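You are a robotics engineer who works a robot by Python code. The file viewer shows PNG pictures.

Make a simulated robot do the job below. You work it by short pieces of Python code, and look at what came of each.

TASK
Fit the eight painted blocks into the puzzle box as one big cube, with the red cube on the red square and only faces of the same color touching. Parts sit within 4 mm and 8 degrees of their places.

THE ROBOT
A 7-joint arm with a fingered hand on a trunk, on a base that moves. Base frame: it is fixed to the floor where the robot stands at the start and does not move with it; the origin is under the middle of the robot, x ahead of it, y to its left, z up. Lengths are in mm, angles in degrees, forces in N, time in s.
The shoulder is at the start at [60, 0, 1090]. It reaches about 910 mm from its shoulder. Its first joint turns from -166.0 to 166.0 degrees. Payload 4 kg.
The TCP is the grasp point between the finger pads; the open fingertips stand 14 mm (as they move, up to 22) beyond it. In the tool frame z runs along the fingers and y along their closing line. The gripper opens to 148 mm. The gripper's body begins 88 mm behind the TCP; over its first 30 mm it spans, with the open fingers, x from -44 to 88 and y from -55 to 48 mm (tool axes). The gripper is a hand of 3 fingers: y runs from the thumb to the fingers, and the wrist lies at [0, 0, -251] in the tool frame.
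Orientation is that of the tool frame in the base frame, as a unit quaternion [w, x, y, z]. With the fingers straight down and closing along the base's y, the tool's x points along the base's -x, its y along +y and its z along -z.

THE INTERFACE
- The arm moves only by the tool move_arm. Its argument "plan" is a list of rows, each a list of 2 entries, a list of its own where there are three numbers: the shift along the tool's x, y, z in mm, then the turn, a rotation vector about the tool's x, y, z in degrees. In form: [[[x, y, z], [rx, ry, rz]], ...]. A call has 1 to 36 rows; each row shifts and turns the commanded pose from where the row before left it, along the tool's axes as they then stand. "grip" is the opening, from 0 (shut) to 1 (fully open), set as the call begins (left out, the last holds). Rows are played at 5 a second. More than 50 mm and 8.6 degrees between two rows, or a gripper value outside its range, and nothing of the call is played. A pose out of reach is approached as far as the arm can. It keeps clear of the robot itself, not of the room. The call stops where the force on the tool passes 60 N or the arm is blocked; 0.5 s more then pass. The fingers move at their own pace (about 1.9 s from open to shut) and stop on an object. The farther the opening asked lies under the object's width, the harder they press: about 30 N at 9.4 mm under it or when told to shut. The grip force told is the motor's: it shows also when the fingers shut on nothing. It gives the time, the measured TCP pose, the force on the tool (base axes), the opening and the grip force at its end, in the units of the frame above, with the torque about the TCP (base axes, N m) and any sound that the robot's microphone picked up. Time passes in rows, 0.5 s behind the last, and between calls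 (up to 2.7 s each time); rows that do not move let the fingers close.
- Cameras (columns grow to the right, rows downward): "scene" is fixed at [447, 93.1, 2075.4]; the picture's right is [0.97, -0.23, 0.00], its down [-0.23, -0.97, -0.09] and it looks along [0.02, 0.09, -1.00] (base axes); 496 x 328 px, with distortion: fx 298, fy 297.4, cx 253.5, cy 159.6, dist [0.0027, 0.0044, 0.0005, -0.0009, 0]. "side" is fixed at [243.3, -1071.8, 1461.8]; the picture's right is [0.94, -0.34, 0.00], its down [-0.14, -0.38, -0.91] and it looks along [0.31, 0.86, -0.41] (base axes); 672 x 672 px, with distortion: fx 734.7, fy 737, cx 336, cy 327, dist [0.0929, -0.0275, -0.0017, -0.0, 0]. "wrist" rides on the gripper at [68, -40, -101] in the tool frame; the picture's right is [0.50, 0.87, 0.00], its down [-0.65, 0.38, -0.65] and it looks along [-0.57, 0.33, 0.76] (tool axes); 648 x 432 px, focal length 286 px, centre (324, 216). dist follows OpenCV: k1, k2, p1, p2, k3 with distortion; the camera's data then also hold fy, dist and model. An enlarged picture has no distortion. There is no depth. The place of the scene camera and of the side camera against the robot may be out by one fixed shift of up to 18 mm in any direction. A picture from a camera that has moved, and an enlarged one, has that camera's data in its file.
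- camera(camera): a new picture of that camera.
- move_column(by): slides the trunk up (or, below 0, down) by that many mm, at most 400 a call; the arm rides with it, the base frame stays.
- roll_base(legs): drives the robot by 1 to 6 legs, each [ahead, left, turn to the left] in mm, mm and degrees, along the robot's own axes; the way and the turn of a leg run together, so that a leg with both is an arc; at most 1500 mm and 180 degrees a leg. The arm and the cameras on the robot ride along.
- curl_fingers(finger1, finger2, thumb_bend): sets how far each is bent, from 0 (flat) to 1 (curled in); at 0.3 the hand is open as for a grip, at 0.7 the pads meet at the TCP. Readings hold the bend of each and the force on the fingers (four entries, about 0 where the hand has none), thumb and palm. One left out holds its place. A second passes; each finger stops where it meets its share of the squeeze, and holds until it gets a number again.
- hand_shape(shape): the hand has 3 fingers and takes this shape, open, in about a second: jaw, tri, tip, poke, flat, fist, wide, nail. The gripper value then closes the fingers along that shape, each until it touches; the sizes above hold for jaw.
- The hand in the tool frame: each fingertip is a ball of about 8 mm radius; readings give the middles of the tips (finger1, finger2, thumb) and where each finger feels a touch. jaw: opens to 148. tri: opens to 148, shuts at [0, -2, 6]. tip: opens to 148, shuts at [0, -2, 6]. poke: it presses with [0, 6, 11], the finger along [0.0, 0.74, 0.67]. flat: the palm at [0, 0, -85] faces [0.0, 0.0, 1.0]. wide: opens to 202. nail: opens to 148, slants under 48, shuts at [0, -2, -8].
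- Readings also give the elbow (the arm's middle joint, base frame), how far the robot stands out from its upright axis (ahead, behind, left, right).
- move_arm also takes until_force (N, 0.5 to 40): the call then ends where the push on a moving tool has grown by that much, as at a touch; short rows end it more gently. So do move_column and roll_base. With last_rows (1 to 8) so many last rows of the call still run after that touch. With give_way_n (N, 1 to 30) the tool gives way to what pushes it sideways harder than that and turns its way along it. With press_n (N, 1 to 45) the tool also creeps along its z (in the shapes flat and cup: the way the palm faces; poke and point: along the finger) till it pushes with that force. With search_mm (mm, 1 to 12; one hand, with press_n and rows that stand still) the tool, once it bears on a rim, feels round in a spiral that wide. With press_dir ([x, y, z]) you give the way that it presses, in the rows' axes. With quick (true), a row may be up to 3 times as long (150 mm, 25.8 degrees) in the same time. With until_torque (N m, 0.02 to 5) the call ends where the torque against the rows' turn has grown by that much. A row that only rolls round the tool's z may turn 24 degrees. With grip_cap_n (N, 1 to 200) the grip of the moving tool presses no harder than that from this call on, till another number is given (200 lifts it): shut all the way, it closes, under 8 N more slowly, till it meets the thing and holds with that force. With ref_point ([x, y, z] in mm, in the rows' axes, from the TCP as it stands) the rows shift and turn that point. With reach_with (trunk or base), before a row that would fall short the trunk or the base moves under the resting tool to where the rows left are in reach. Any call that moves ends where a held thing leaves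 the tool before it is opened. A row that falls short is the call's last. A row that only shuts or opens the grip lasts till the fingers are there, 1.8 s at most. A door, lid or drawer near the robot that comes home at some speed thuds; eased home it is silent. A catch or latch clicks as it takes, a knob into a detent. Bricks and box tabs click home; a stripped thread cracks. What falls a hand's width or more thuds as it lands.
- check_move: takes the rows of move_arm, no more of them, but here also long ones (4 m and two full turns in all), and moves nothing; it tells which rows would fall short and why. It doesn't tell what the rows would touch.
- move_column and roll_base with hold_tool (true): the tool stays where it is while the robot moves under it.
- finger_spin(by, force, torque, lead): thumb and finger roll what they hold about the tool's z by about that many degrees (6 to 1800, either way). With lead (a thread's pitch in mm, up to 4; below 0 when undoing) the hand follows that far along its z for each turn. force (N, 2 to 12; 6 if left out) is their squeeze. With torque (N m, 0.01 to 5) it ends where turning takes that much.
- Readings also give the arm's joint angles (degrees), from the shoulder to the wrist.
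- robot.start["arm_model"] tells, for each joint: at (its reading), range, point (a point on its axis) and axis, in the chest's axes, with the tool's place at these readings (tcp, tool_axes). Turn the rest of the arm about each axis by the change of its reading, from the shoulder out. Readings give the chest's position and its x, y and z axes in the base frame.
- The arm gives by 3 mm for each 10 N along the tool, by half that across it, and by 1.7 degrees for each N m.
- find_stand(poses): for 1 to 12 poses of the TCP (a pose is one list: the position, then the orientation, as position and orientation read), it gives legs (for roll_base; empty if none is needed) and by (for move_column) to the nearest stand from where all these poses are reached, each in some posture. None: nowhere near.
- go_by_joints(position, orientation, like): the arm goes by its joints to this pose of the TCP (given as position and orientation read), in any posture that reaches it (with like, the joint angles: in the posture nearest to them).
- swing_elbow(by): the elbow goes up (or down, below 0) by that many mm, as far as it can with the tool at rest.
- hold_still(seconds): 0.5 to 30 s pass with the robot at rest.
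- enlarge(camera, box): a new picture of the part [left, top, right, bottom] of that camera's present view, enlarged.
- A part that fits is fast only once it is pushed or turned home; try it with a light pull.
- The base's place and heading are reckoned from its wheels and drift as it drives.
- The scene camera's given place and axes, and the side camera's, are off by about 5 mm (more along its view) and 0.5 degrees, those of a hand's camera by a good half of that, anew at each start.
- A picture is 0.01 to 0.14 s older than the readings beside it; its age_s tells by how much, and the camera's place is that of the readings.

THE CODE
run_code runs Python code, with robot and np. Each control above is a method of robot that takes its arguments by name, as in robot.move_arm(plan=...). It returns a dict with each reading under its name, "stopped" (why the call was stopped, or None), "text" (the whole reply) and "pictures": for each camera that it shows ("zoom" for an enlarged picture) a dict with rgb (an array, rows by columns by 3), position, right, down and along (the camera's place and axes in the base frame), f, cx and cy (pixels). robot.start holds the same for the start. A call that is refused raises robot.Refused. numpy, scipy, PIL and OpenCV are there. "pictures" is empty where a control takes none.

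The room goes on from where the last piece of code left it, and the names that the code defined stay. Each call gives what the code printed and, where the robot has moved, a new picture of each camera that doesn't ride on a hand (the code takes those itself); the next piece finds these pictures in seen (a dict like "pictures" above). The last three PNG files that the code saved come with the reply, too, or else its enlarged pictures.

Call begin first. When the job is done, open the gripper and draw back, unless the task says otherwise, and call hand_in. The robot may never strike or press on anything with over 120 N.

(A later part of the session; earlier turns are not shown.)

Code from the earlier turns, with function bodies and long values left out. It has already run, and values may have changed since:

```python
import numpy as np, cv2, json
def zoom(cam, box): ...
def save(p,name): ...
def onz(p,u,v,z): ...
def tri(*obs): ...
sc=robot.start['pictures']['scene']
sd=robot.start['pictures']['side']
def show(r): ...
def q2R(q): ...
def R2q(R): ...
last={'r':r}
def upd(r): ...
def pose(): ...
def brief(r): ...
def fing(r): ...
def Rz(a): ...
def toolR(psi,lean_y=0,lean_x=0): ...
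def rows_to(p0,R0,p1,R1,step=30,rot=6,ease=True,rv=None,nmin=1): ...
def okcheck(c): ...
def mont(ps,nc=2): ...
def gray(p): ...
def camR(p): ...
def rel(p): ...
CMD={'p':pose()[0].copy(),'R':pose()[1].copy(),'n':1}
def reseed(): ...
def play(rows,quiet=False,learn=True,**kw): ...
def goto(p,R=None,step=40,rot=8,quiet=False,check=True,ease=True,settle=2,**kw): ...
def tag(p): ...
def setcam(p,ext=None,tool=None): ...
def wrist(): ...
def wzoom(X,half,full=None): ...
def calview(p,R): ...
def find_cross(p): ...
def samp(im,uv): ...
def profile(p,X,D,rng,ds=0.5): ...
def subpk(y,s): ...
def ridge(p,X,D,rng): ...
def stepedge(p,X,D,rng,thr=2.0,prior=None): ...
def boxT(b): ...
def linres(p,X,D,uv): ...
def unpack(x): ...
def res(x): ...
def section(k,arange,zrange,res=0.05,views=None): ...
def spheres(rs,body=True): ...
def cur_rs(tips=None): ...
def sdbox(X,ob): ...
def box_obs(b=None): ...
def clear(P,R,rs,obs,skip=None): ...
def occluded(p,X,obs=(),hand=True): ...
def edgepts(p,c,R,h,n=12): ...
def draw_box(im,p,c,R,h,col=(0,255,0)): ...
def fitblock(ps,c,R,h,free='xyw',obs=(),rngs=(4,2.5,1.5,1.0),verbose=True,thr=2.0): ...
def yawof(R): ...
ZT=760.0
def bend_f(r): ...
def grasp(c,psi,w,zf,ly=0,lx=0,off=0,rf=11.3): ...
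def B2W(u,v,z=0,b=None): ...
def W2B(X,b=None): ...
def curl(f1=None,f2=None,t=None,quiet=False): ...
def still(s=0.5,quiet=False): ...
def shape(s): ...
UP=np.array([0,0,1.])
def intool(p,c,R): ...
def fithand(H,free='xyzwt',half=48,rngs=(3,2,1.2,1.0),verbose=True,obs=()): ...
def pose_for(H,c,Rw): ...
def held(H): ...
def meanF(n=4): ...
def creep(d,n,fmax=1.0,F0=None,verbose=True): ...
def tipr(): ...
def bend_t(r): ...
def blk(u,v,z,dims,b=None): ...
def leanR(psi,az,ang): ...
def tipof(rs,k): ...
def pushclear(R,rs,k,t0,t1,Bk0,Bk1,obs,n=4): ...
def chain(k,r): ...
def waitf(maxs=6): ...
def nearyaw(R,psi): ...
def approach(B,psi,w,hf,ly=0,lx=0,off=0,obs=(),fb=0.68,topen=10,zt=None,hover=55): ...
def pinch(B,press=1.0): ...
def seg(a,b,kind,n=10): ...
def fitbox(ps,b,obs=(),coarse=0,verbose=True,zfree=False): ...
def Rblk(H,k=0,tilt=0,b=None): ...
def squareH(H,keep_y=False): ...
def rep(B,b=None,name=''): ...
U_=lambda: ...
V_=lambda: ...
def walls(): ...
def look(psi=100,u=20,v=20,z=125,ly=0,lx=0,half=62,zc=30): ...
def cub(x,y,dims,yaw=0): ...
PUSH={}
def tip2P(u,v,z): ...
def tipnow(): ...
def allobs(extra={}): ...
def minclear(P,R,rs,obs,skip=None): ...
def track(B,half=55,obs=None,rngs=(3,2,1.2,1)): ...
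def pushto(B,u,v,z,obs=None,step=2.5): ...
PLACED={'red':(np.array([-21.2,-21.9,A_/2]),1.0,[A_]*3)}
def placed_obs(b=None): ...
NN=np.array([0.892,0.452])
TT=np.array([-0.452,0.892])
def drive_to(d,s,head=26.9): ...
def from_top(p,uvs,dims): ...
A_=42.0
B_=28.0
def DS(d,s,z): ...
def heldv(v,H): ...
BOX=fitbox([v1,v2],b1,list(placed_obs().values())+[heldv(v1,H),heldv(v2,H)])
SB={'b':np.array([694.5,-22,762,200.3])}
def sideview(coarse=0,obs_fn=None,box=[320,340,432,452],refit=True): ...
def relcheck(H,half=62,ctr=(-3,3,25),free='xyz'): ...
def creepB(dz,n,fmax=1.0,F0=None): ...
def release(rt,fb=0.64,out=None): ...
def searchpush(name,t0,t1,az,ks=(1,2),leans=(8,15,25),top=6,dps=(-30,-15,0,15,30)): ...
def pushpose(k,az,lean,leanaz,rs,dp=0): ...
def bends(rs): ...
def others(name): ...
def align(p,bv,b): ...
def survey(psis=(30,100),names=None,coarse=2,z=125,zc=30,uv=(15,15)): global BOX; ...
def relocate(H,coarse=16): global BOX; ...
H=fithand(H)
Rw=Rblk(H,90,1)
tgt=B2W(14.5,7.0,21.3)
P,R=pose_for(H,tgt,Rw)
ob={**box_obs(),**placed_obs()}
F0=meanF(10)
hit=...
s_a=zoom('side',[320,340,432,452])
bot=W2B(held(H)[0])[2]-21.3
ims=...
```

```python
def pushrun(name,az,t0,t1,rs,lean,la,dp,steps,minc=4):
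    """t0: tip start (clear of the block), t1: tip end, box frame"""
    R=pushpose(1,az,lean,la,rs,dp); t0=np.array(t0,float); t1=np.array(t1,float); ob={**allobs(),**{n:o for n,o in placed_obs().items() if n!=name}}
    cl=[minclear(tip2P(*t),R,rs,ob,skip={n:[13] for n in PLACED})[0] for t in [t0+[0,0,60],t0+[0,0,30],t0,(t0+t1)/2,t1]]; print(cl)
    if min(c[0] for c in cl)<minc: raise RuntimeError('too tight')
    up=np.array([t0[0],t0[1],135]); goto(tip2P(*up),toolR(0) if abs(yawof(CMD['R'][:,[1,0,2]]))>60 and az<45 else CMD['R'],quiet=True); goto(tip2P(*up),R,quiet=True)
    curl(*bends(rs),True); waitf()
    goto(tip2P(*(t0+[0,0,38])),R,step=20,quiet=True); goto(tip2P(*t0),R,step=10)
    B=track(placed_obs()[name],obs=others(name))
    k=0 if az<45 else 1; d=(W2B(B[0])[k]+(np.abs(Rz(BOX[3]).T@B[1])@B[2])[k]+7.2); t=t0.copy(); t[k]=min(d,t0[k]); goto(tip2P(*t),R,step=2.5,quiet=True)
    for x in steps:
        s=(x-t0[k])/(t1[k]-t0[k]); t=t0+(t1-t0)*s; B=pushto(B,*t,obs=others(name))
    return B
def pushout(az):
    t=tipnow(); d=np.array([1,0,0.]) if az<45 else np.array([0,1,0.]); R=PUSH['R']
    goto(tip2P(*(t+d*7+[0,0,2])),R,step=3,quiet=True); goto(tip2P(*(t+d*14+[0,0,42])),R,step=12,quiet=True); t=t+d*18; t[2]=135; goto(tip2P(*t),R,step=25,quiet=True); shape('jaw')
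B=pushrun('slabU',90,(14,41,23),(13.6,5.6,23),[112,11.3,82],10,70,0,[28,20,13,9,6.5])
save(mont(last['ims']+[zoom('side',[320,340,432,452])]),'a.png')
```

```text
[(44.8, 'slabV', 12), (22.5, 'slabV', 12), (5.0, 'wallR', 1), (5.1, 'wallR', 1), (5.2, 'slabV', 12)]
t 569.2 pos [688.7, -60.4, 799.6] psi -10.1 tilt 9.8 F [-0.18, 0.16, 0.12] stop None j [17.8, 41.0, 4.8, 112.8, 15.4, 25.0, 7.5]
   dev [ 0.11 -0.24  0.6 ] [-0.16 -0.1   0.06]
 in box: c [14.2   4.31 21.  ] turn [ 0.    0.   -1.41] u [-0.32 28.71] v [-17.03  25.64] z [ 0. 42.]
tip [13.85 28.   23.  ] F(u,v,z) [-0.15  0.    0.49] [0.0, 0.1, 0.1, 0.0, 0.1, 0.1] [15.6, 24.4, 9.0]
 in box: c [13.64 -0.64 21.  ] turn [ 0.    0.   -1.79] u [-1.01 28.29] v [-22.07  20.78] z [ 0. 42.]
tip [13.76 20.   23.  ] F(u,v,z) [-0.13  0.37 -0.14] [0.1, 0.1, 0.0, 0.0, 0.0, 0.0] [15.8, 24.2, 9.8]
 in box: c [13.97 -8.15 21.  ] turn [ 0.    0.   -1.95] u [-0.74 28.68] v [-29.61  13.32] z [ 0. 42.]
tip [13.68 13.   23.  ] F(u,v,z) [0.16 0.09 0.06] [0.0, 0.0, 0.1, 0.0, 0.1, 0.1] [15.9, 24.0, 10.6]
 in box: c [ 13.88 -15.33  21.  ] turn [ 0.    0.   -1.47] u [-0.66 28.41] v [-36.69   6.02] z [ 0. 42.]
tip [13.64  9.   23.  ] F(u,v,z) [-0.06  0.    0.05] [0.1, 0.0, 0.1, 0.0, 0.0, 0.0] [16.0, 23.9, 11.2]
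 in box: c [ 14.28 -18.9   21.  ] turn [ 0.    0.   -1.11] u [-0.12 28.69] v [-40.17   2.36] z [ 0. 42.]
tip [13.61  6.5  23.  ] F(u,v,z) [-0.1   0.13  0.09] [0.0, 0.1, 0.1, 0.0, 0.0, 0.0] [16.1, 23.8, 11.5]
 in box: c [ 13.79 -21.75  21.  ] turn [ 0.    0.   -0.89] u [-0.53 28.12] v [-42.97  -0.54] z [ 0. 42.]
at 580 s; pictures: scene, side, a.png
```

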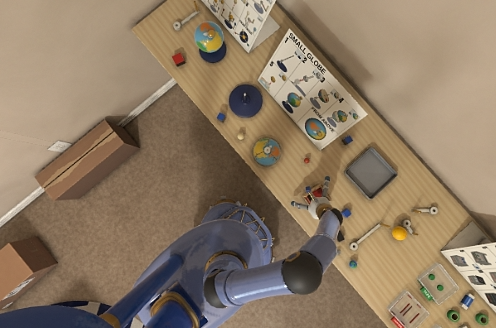

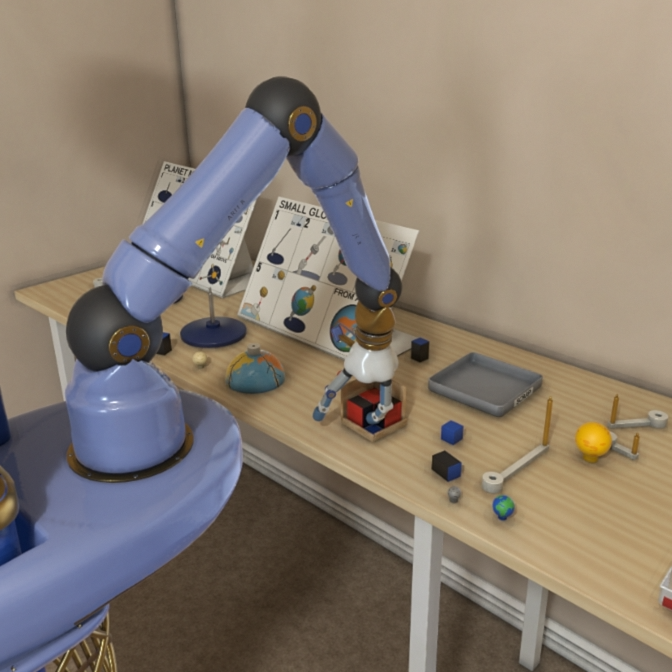

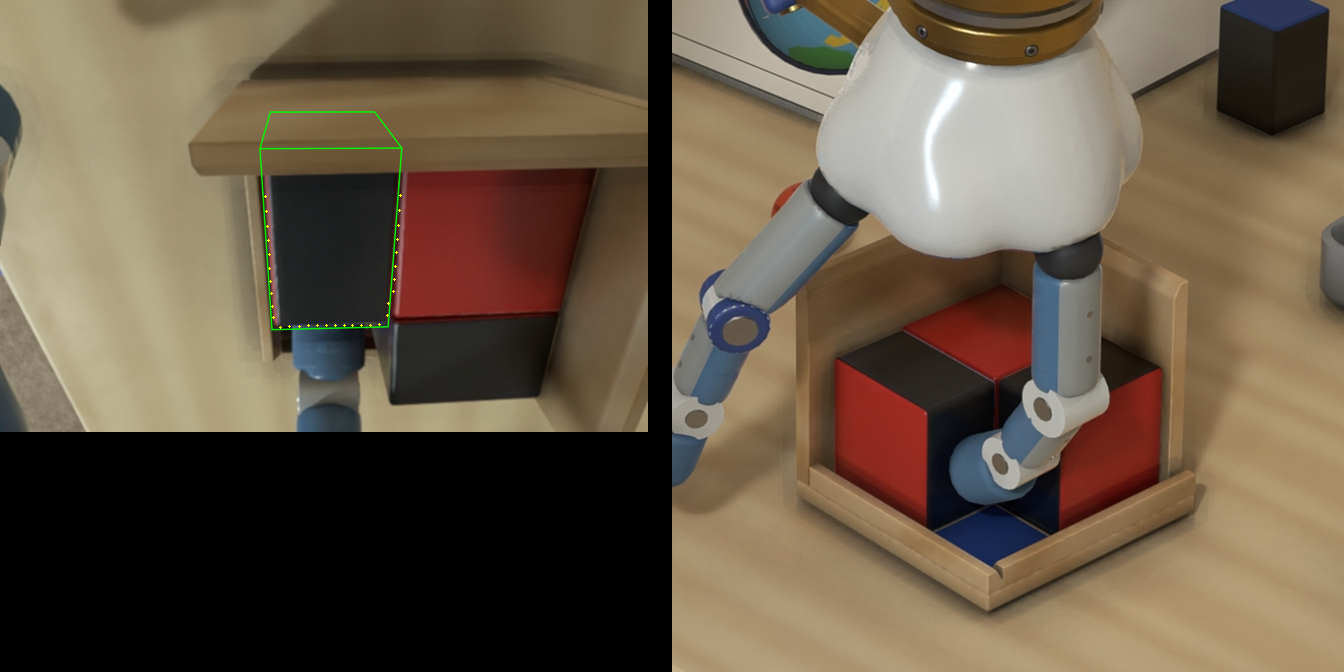

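```python
B=pushto(B,13.6,5.2,23,obs=others('slabU'))
pushout(90)
PLACED['slabU']=(np.array([13.6,-22.2,21]),0,[28,42,42])
ims=survey((60,120),coarse=3); save(mont(ims),'a.png')
```

```text
tip [13.6  5.2 23. ] F(u,v,z) [-0.06  0.12 -0.06] [0.0, 0.2, 0.0, 0.0, 0.1, 0.1] [16.1, 23.7, 11.6]
 in box: c [ 13.75 -22.71  21.  ] turn [ 0.   0.  -0.9] u [-0.58 28.07] v [-43.92  -1.49] z [ 0. 42.]
box [691.13 -25.74 768.25 199.73] n 125 inl 0.89 med 0.14
box [691.22 -26.42 768.25 199.46] n 133 inl 0.85 med 0.16
red in box: c [-21.59 -22.46  21.  ] turn [ 0.    0.   -0.07] u [-42.62  -0.57] v [-43.49  -1.43] z [ 0. 42.]
slabV in box: c [-20.97  13.    21.  ] turn [0.   0.   0.17] u [-42.01   0.07] v [-1.06 27.07] z [ 0. 42.]
slabU in box: c [ 13.2  -22.18  21.  ] turn [ 0.    0.   -0.18] u [-0.87 27.27] v [-43.22  -1.13] z [-0. 42.]
at 593 s; pictures: scene, side, a.png
```

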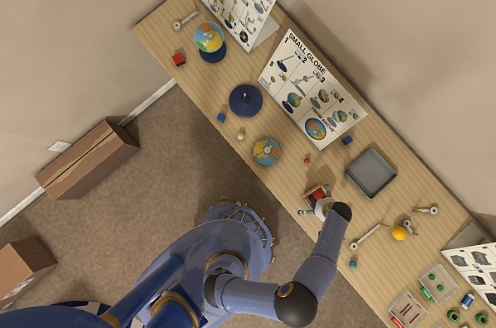

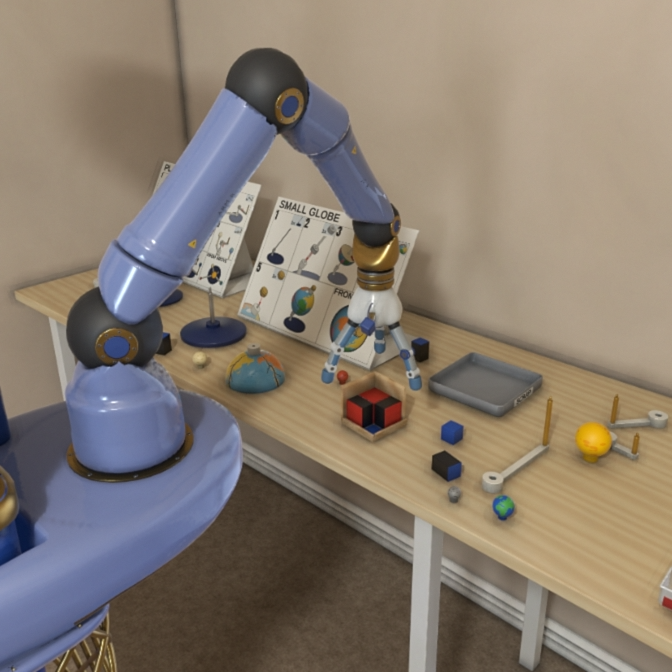

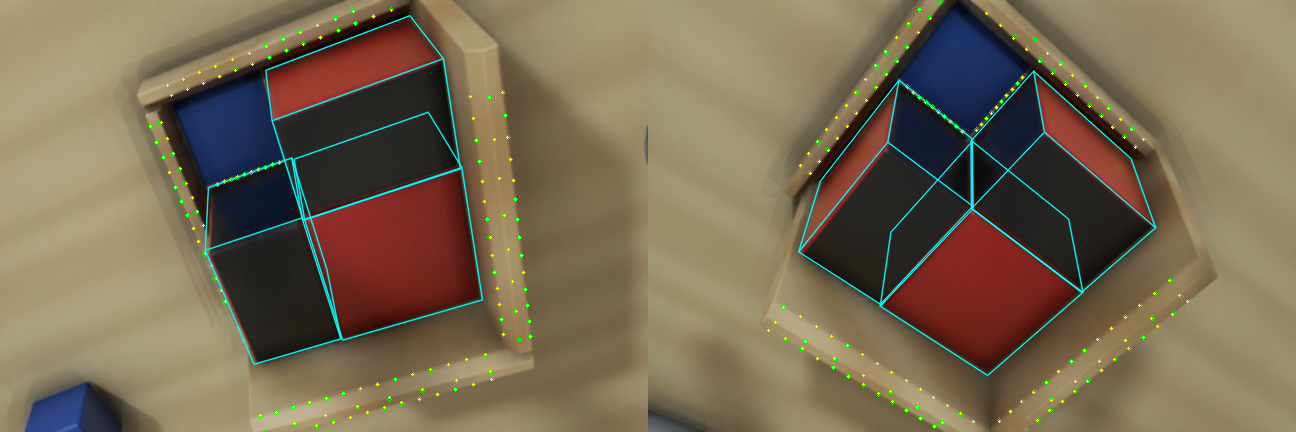

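```python
goto(DS(600,-320,1020),toolR(30),quiet=True)
drive_to(208,-290)
barB=cub(897,196,[B_,B_,A_],0)
goto(DS(820,-290,950),toolR(-20,0,0))
f=wrist(); v1=wzoom(barB[0],70,f)
save(mont([f,v1,zoom('scene',[305,110,395,170]),zoom('side',[360,290,472,402])]),'a.png')
```

```text
drove None [321.1, -164.4, 25.3] d,s 212.11239999999998 -291.78200000000004
t 603.9 pos [862.6, 112.2, 950.1] psi -19.7 tilt 0.1 F [0.21, 0.14, 0.27] stop None j [-1.1, 41.3, 1.9, 76.3, -1.5, 62.5, 48.0]
   dev [0.08 0.24 0.1 ] [-0.07  0.09  0.3 ]
at 604 s; pictures: scene, side, a.png
```

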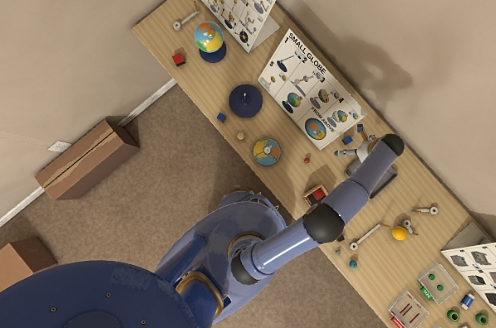

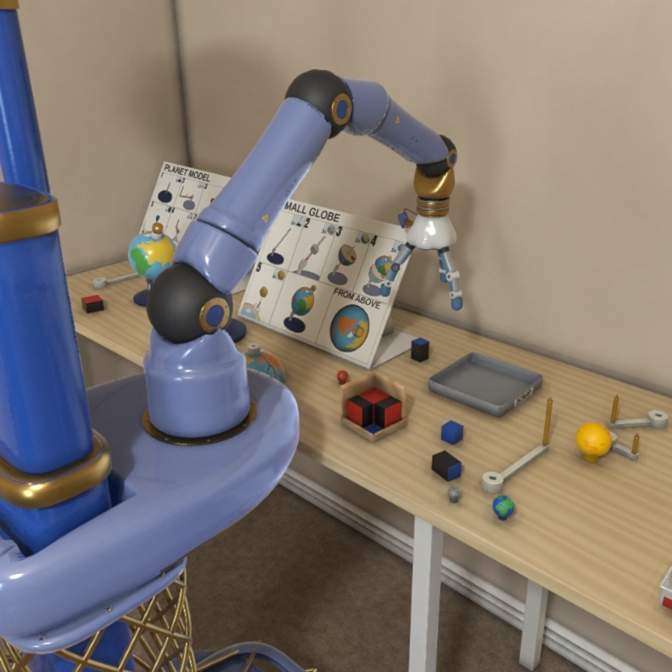

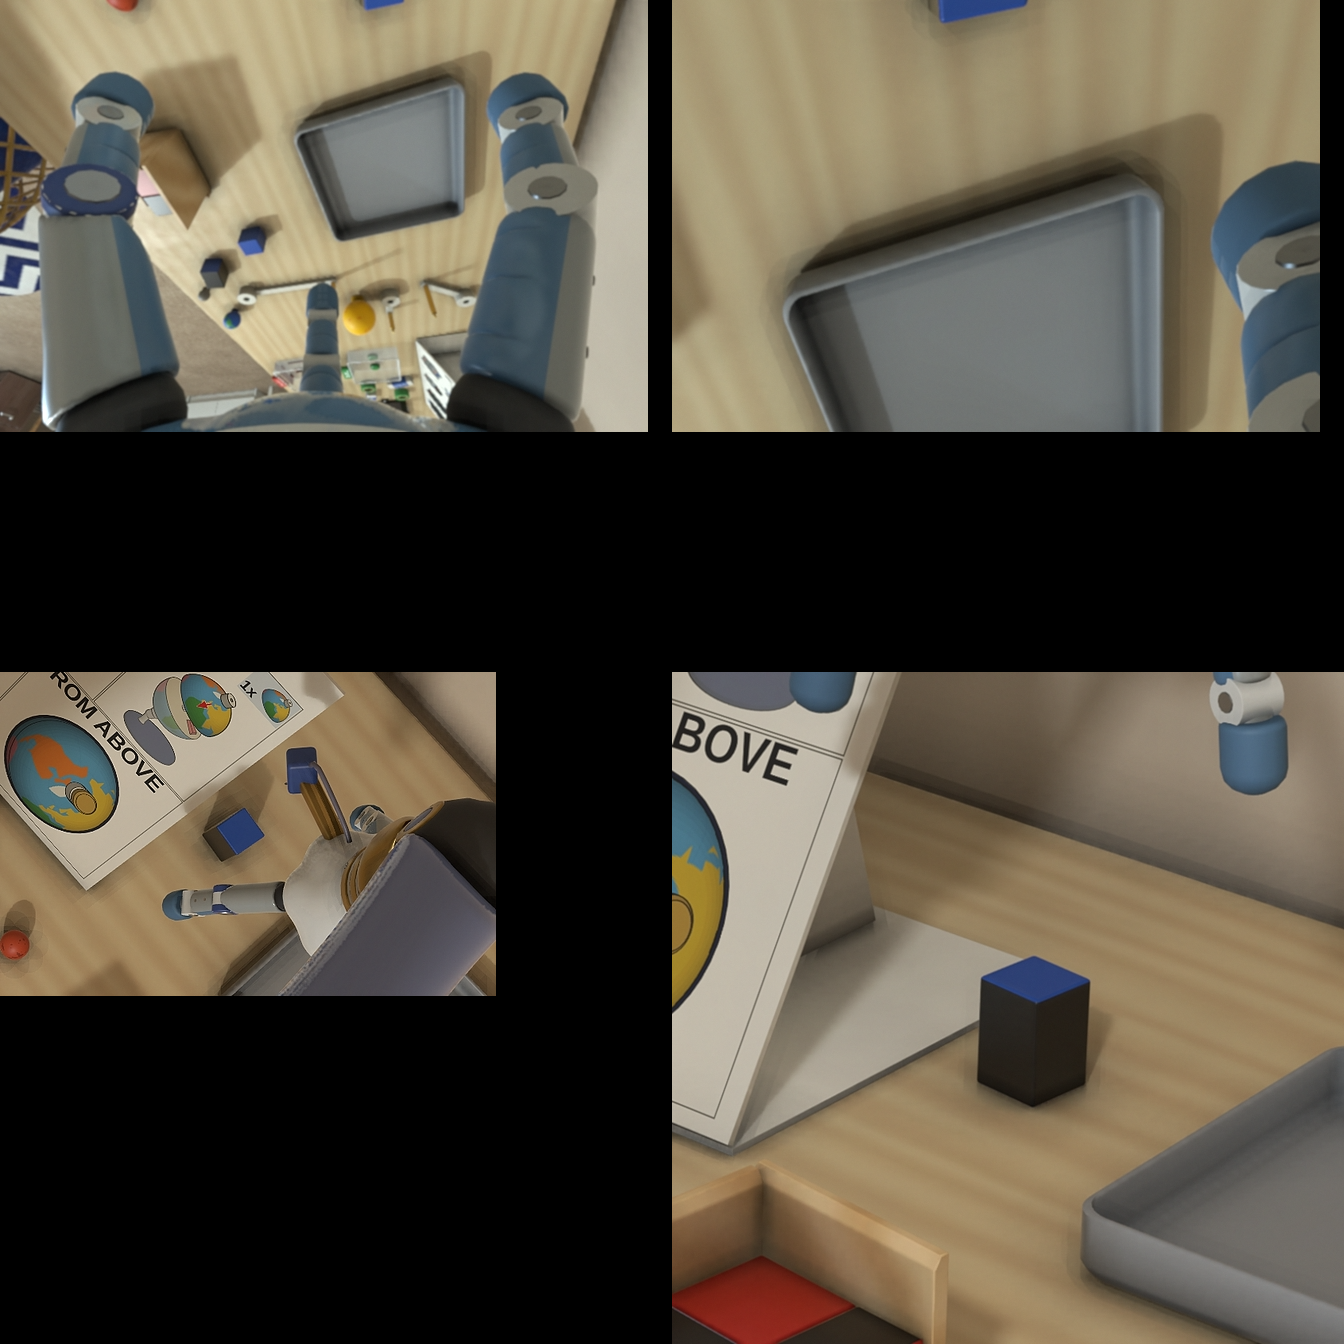

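```python
zs=zoom('scene',[305,110,395,170]); zd=zoom('side',[360,290,472,402])
off=BOX[:3]-SB['b'][:3]; print('fixed->robot',off)
b0,e0=tri((zs,88,216),(zd,61,480)); t0,e1=tri((zs,345,19),(sd,419,231)); print(b0,e0,t0,e1)
bb,e=tri((zs,240,159),(zd,363,308)); print('bar top',bb,e)
bl,e=tri((sc,258,79),(sd,237,315)); print('board left bottom',bl,e)
print('cam',f['position'],'rel s',(f['position'][:2])@TT, 'board s',b0[:2]@TT,t0[:2]@TT,'bar s',bb[:2]@TT)
goto(DS(780,-330,940),toolR(40),quiet=True); goto(DS(800,-290,920),toolR(70),quiet=True)
f=wrist(); v1=wzoom(bb+off,70,f); save(mont([f,v1]),'a.png')
```

```text
fixed->robot [-1.47 -3.5   6.25]
[773.94 187.23 754.87] [2.2, 2.2] [ 907.33  257.29 1020.82] [3.2, 3.2]
bar top [894.2  200.78 795.81] [2.4, 2.4]
board left bottom [579.27 570.84 752.77] [2.9, 2.9]
cam [ 849.98  190.83 1052.34] rel s -213.9708708165381 board s -182.80851957884963 -180.61146942154105 bar s -225.0818345606439
at 609 s; pictures: scene, side, a.png
```

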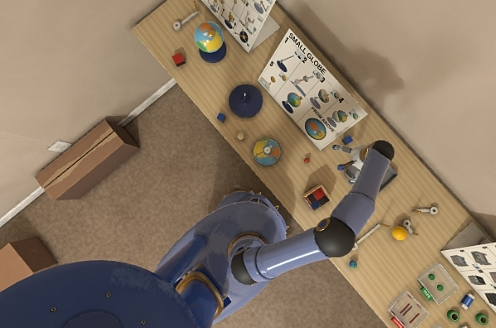

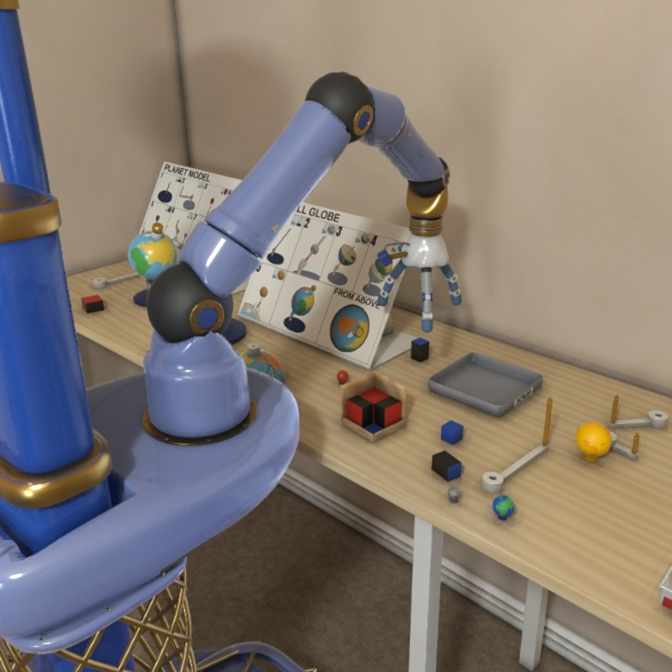

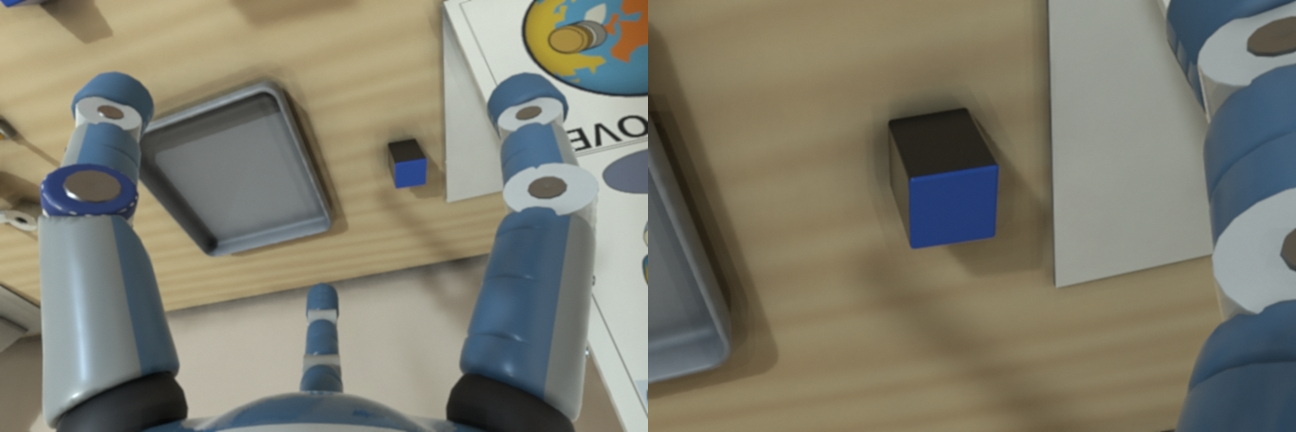

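```python
barB=from_top(v1,[(260,177),(349,166),(347,237),(264,248)],[B_,B_,A_]); barB=fitblock([v1],*barB,'xyw',rngs=(4,2,1))
e_a=onz(v1,402,10,ZT+2); e_b=onz(v1,408,287,ZT+2); print('base plate edge s',e_a[:2]@TT,e_b[:2]@TT,'bar s,d',barB[0][:2]@TT,barB[0][:2]@NN)
sh=(e_a[:2]@TT-b0[:2]@TT); o3=np.r_[TT*sh,6.2]
e1=(t0-b0)/np.linalg.norm(t0-b0); e2=(bl-b0); e2-=e1*(e1@e2); e2/=np.linalg.norm(e2); Rbd=np.stack([e1,e2,np.cross(e1,e2)],1)
BOARD=((b0+t0)/2+o3+e2*215,Rbd,np.array([np.linalg.norm(t0-b0)/2+3,215,6.]))
NEAR={'board':BOARD,'plate':cub(*((e_a+e_b)[:2]/2+TT*100),[230,200,4],26),'tray':cub(955,42,[165,165,22],32)}
psi=nearyaw(barB[1],-70)
for ly in (6,8):
    P,R,rt=grasp(barB[0],psi,B_,ZT+34,ly,0,0); yh=toolR(psi)[:,1]
    for d in (yh*4,yh*4+UP*25,yh*4+UP*55,yh*35+UP*25,yh*60+UP*55,yh*80+UP*120): print(ly,d,minclear(P+d,R,[11.3,11.3,rt+10],NEAR))
print(psi,robot.check_move(plan=rows_to(CMD['p'],CMD['R'],P,R,60,15,False))['text'])
print(minclear(CMD['p'],CMD['R'],cur_rs(),NEAR))
```

```text
sides 27.102755525543877 27.299584742083173
fit c [891.5  190.63 781.  ] yaw 110.2 tilt 0.0 dims [28. 28. 42.] n 108 inl 0.81 med 0.10
base plate edge s -189.1867134717972 -190.51890171271737 bar s,d -232.91491461301763 881.3871671808242
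6 [ 1.38 -3.75  0.  ] [(24.0, 'table', -1), (27.3, 'board', 40), (28.9, 'plate', 23), (36.6, 'tray', 1)]
6 [ 1.38 -3.75 25.  ] [(20.1, 'board', 20), (49.0, 'table', -1), (52.0, 'tray', 3), (52.6, 'plate', 23)]
6 [ 1.38 -3.75 55.  ] [(8.5, 'board', 20), (73.4, 'tray', 3), (79.0, 'table', -1), (82.0, 'plate', 23)]
6 [ 12.1  -32.84  25.  ] [(31.8, 'tray', 3), (38.4, 'board', 20), (49.0, 'table', -1), (66.4, 'plate', 23)]
6 [ 20.75 -56.3   55.  ] [(55.2, 'board', 20), (57.0, 'tray', 3), (79.0, 'table', -1), (105.3, 'plate', 23)]
6 [ 27.67 -75.06 120.  ] [(75.0, 'board', 21), (122.0, 'tray', 3), (144.0, 'table', -1), (170.4, 'plate', 23)]
8 [ 1.38 -3.75  0.  ] [(24.0, 'table', -1), (30.6, 'board', 20), (30.7, 'plate', 23), (36.0, 'tray', 1)]
8 [ 1.38 -3.75 25.  ] [(20.6, 'board', 20), (49.0, 'table', -1), (52.0, 'tray', 3), (54.5, 'plate', 23)]
8 [ 1.38 -3.75 55.  ] [(8.6, 'board', 20), (73.4, 'tray', 3), (79.0, 'table', -1), (83.9, 'plate', 23)]
8 [ 12.1  -32.84  25.  ] [(31.8, 'tray', 3), (39.4, 'board', 20), (49.0, 'table', -1), (67.9, 'plate', 23)]
8 [ 20.75 -56.3   55.  ] [(57.0, 'board', 20), (57.0, 'tray', 3), (79.0, 'table', -1), (106.9, 'plate', 23)]
8 [ 27.67 -75.06 120.  ] [(75.8, 'board', 21), (122.0, 'tray', 3), (144.0, 'table', -1), (172.1, 'plate', 23)]
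-69.76817935612316 every row is in reach
fingertips at the last pose, as now bent (base frame): [[978.0, 162.0, 789.0], [846.0, 113.0, 789.0], [870.0, 252.0, 806.0]]
[(57.5, 'board', 3), (121.9, 'tray', 13), (141.6, 'plate', 3), (143.9, 'table', -1)]
at 609 s; pictures: scene, side
```

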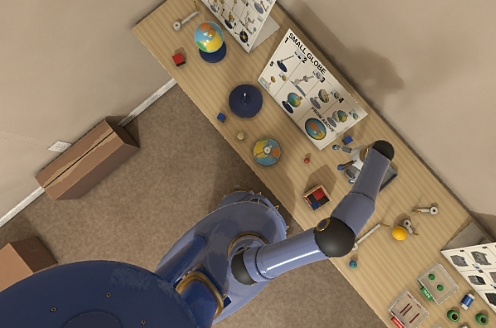

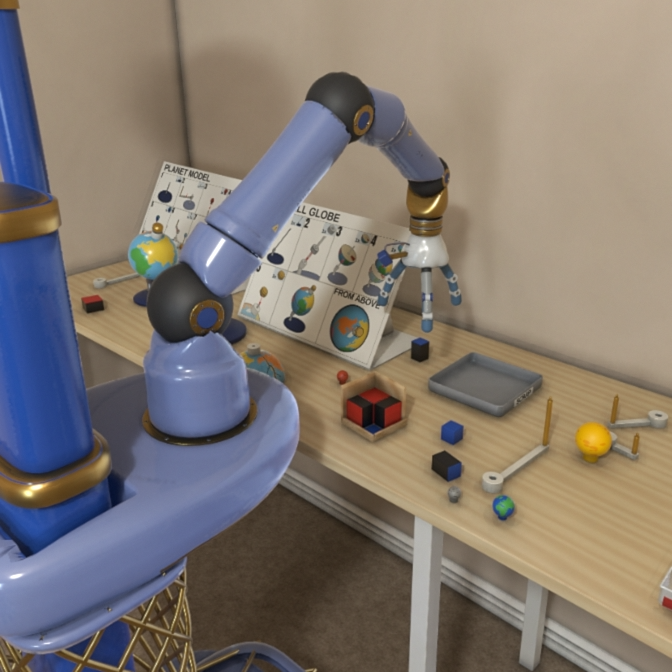

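```python
goto(DS(800,-345,940),toolR(70),quiet=True)
curl(0.685,0.685,bend_t(48),True); waitf()
goto(DS(800,-345,930),toolR(0),quiet=True); goto(DS(830,-345,920),toolR(-70,7),quiet=True)
P,R,rt=grasp(barB[0],psi,B_,ZT+34,7,0,0); yh=toolR(psi)[:,1]
goto(P+yh*60+UP*55,R,quiet=True); v2=wzoom(barB[0],45)
goto(P+yh*25+UP*28,R,step=15,quiet=True)
barB=approach(barB,psi,B_,34,ly=7,fb=0.685,hover=26); ims=last['ims']
v3=wzoom(barB[0],45)
fitblock([v1,v2,v3],*barB,'xyzw'); fitblock([v3],*barB,'xyzw')
save(mont(ims+[zoom('side',[370,290,482,402])]),'a.png')
```

```text
fit c [891.57 190.99 781.  ] yaw 110.0 tilt 0.0 dims [28. 28. 42.] n 83 inl 0.87 med 0.12
t 629.6 pos [899.8, 173.0, 800.9] psi -69.7 tilt 7.1 F [-0.08, -0.09, -0.3] stop None j [-5.5, 64.8, -5.7, 59.4, 14.9, 55.7, 89.4]
   dev [0.87 2.24 0.31] [ 0.12 -0.07  0.31]
   fingers gap 42.5 gf 0.1 bend [0.68, 0.68, 0.47] ff [0.1, 0.0, 0.0, 0.1, 0.0, 0.0] tips [[10.6, 5.6, 6.3], [-9.6, 6.1, 5.8], [-0.4, -49.7, 5.7]] {}
fit c [891.57 191.32 781.  ] yaw 110.1 tilt 0.0 dims [28. 28. 42.] n 83 inl 0.88 med 0.10
fit c [891.52 191.   781.02] yaw 110.3 tilt 0.0 dims [28. 28. 42.] n 297 inl 0.76 med 0.19
fit c [892.15 191.48 781.99] yaw 110.1 tilt 0.0 dims [28. 28. 42.] n 82 inl 0.88 med 0.04
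at 630 s; pictures: scene, side, a.png
```

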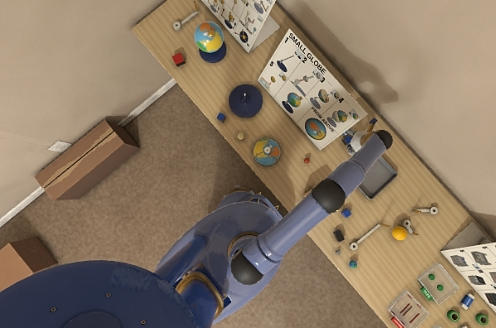

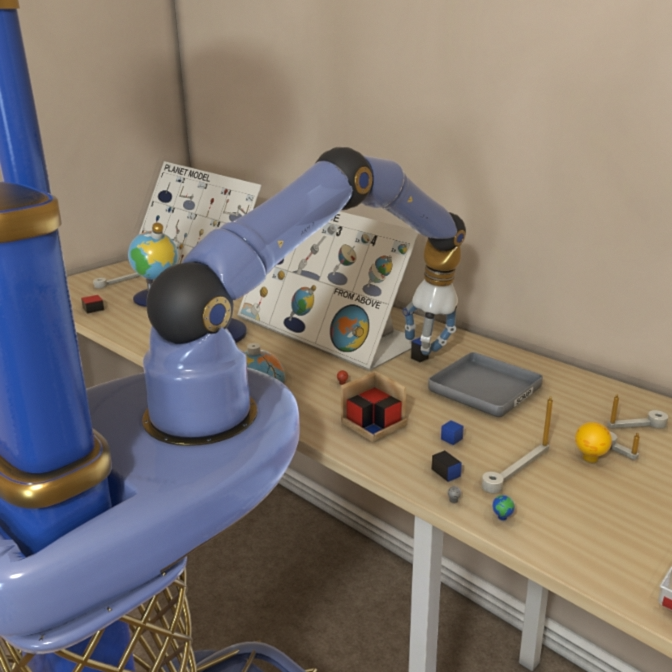

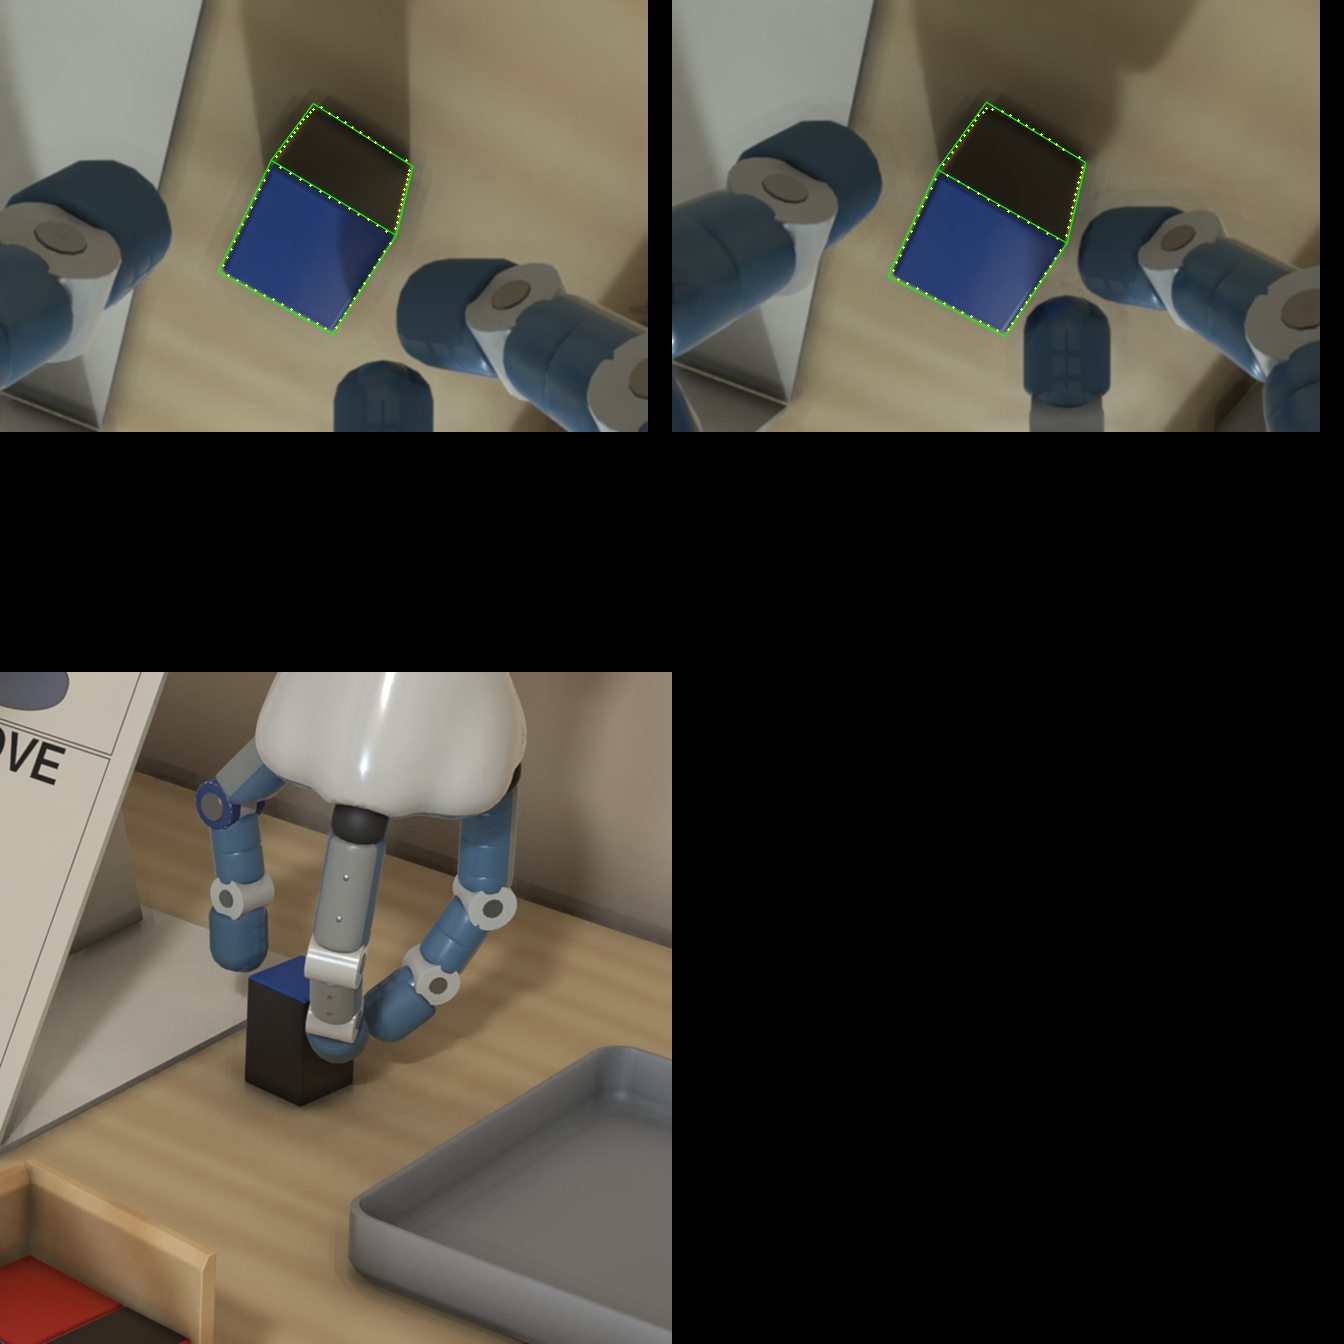

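```python
H=pinch(barB,1.8); ims=last['ims']
if min(last['r']['finger forces'][:2])>1:
    goto(CMD['p']+UP*12+yh*3,step=4,quiet=True); fing(last['r']); H=fithand(H,rngs=(4,3,2,1.2,1)); ims+=last['ims']
    goto(CMD['p']+UP*30+yh*40,step=12,quiet=True); goto(CMD['p']+UP*80+yh*50-np.r_[NN,0]*40,step=20); fing(last['r'])
    H=fithand(H); ims+=last['ims']
    print('thumb tip in block frame',H[1].T@(np.array(last['r']['fingertips'][2])-H[0]),'fingers',[H[1].T@(np.array(t)-H[0]) for t in last['r']['fingertips'][:2]])
save(mont(ims+[zoom('side',[380,240,492,352])]),'a.png')
```

```text
t 634.8 pos [896.0, 175.9, 801.1] psi -69.7 tilt 7.1 F [0.18, -0.38, 1.01] stop None j [-6.0, 64.6, -5.7, 59.7, 14.9, 55.6, 89.9]
   fingers gap 26.8 gf 4.9 bend [0.68, 0.68, 0.58] ff [1.9, 2.8, 0.0, 0.1, 4.5, 0.0] tips [[10.1, 6.0, 6.4], [-9.1, 4.8, 6.3], [0.3, -35.2, 8.4]] {'touch': [[10.1, -1.1, 7.0], [-10.4, -1.7, 7.3], [0.6, -28.6, 7.6]]}
fit c [892.89 192.19 782.48] yaw 109.5 tilt 1.0 dims [28. 28. 42.] n 61 inl 0.97 med 0.04
   in tool [  2.1 -14.1  20.4] d [ 2.01 -1.37 -0.91] drot [0.66 0.8  0.62]
   fingers gap 26.9 gf 4.5 bend [0.68, 0.68, 0.58] ff [1.9, 2.7, 0.1, 0.1, 4.4, 0.0] tips [[9.7, 5.5, 5.2], [-10.9, 4.2, 6.8], [0.3, -35.2, 8.4]] {'touch': [[9.5, -1.3, 7.0], [-10.2, -0.9, 7.4], [0.3, -29.7, 7.5]]}
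fit c [893.16 188.44 792.71] yaw 109.8 tilt 1.1 dims [28. 28. 42.] n 62 inl 0.94 med 0.03
   in tool [  0.56 -13.24  22.22] d [-1.53  0.86  1.81] drot [-1.77 -1.03 -0.19]
t 640.3 pos [894.4, 69.9, 923.5] psi -69.8 tilt 7.1 F [-0.1, -0.32, -0.43] stop None j [1.8, 45.3, -7.2, 74.9, 14.0, 61.0, 81.0]
   dev [ 1.   -1.18  0.83] [ 0.09 -0.05  0.03]
   fingers gap 26.9 gf 3.9 bend [0.68, 0.68, 0.58] ff [1.8, 2.6, 0.0, 0.0, 4.6, 0.0] tips [[9.7, 5.5, 5.2], [-10.9, 4.2, 6.8], [0.3, -35.2, 8.4]] {'touch': [[11.0, -0.6, 7.2], [-11.0, -0.8, 7.0], [-0.3, -28.3, 8.8]]}
fit c [889.23  86.29 904.1 ] yaw 109.6 tilt 0.9 dims [28. 28. 42.] n 63 inl 1.00 med 0.03
   in tool [  1.1  -13.58  20.99] d [ 0.54 -0.34 -1.23] drot [ 0.3  -0.26  0.34]
thumb tip in block frame [19.69  1.21 15.4 ] fingers [array([-20.94,  -8.72,  13.13]), array([-19.69,  11.88,  11.51])]
at 640 s; pictures: scene, side, a.png
```

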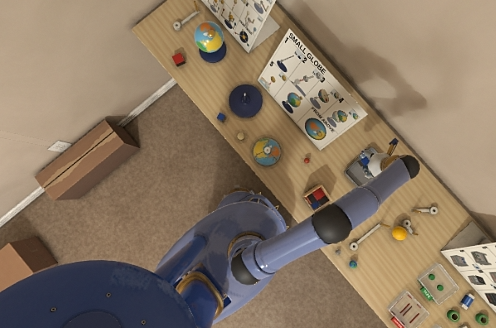

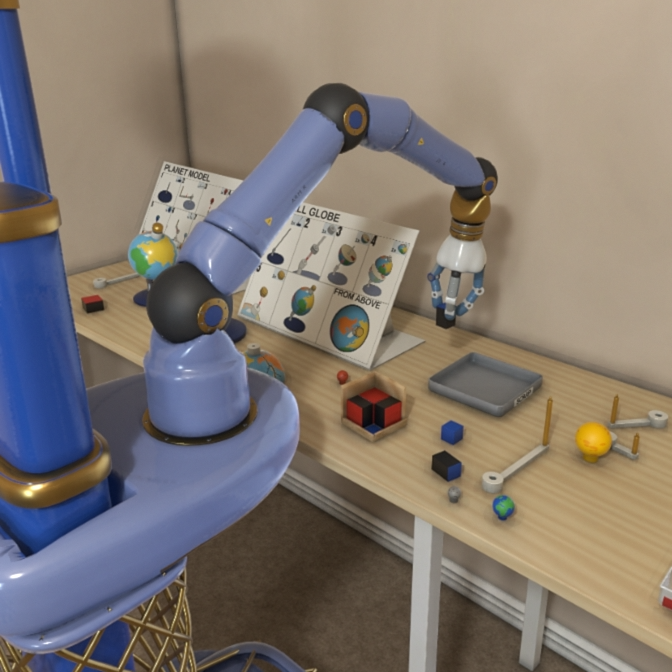

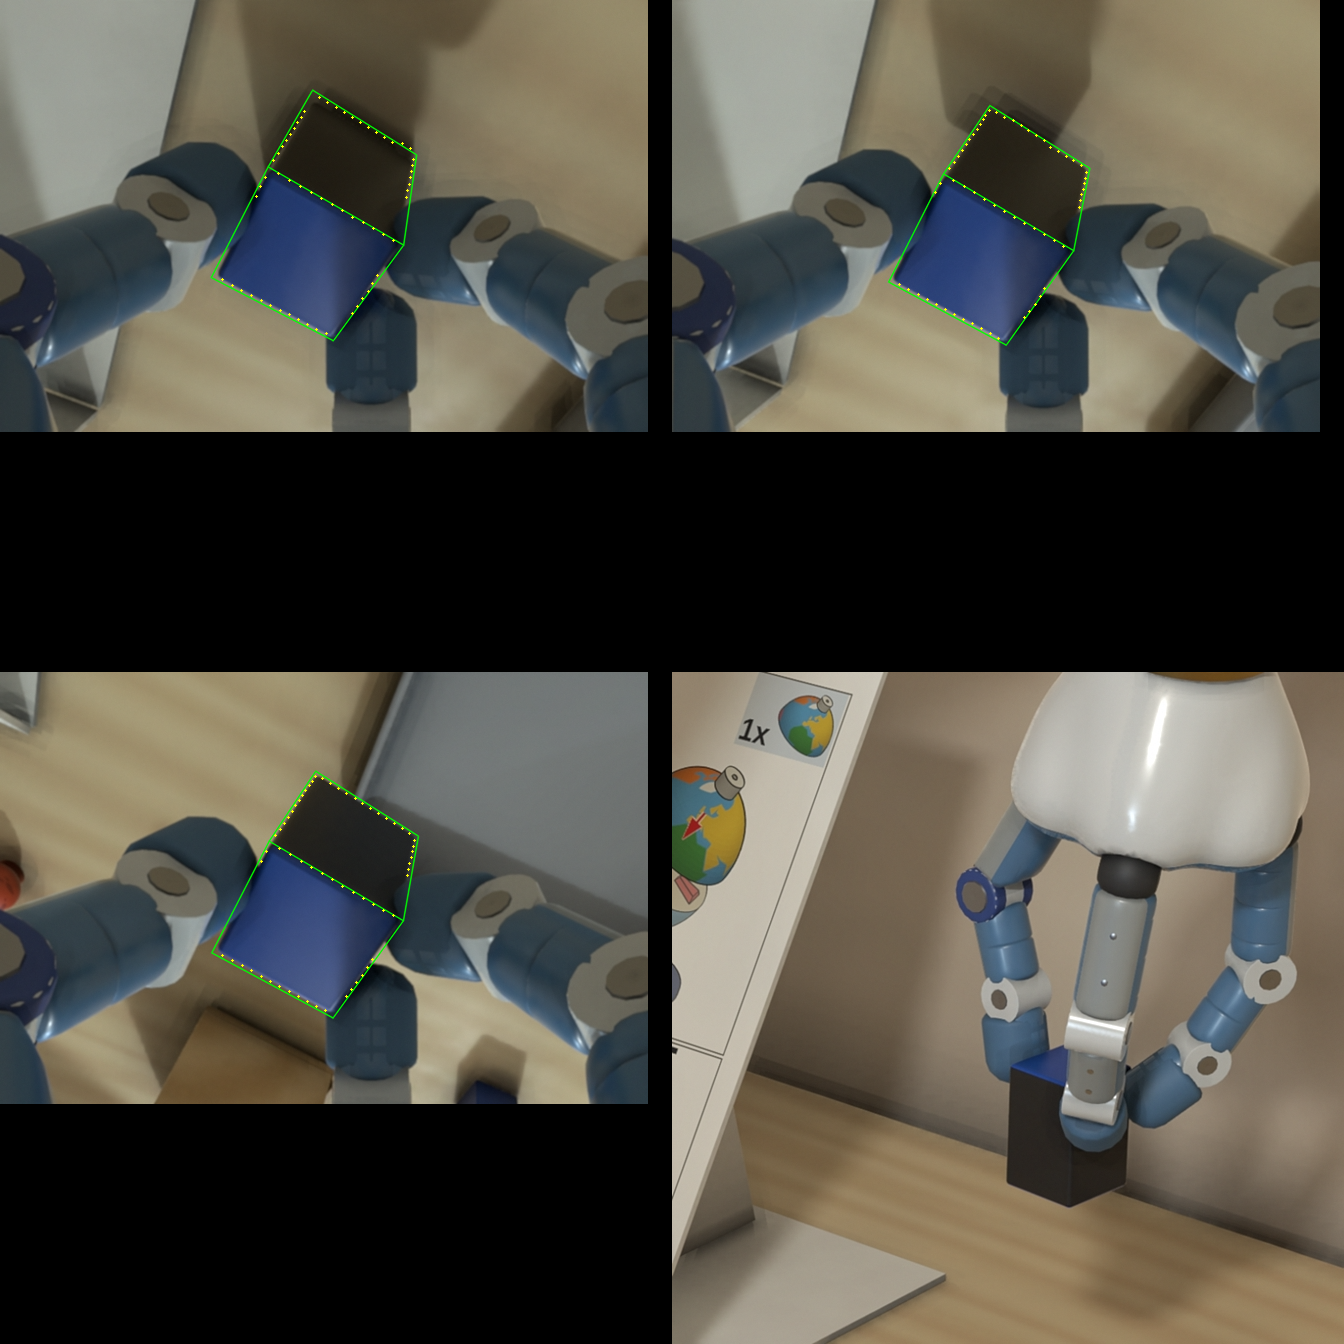

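```python
H=(np.array([0.7,-13.4,21.5]),H[1],H[2])
goto(DS(700,-350,950),step=30,quiet=True)
def relocate(H,coarse=14,zz=140):
    global BOX
    P,R=pose_for(H,B2W(14,14,zz),Rblk(H,90,0))
    goto(P+U_()*5,Rz(45)@R,quiet=True); v1=wzoom(B2W(-7,-7,30),70)
    b1=fitbox([v1],BOX,[heldv(v1,H)]+list(placed_obs().values()),coarse=coarse); BOX=b1; ims=last['ims']
    P,R=pose_for(H,B2W(14,14,zz),Rblk(H,90,0))
    goto(P+U_()*10,R,quiet=True); v2=wzoom(B2W(-7,-7,30),70)
    b2=fitbox([v2],BOX,[heldv(v2,H)]+list(placed_obs().values()),coarse=2); ims+=last['ims']
    BOX=(b1+b2)/2
    for im,v,b in zip(ims,(v1,v2),(b1,b2)):
        for o in placed_obs(b).values(): draw_box(im,v,*o,col=(0,255,255))
    return ims
PLACED['slabV']=(np.array([-21.7,12.8,21]),0.2,[42,28,42])
ims=relocate(H)
s=sideview(coarse=2); ims+=[last['sim']]
Rw=Rblk(H,90,0); tgt=B2W(14.4,14.1,21); P,R=pose_for(H,tgt,Rw)
ob={**box_obs(),**placed_obs()}
for z in (12,16,20): print(z,minclear(P+UP*z,R,cur_rs(),ob))
save(mont(ims),'a.png')
```

```text
box [691.03 -26.78 768.25 199.77] n 65 inl 0.82 med 0.10
box [691.13 -26.32 768.25 199.4 ] n 80 inl 0.90 med 0.16
box [692.59 -22.5  762.   200.91] n 130 inl 0.73 med 0.16
12 [(-0.7, 'slabU', 23), (0.8, 'slabV', 3), (8.6, 'red', 23), (17.0, 'wallL', 21)]
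16 [(2.8, 'slabV', 3), (3.3, 'slabU', 23), (10.9, 'red', 23), (17.5, 'wallL', 21)]
20 [(5.6, 'slabV', 3), (7.3, 'slabU', 23), (13.6, 'red', 23), (18.3, 'wallL', 21)]
at 647 s; pictures: scene, side, a.png
```

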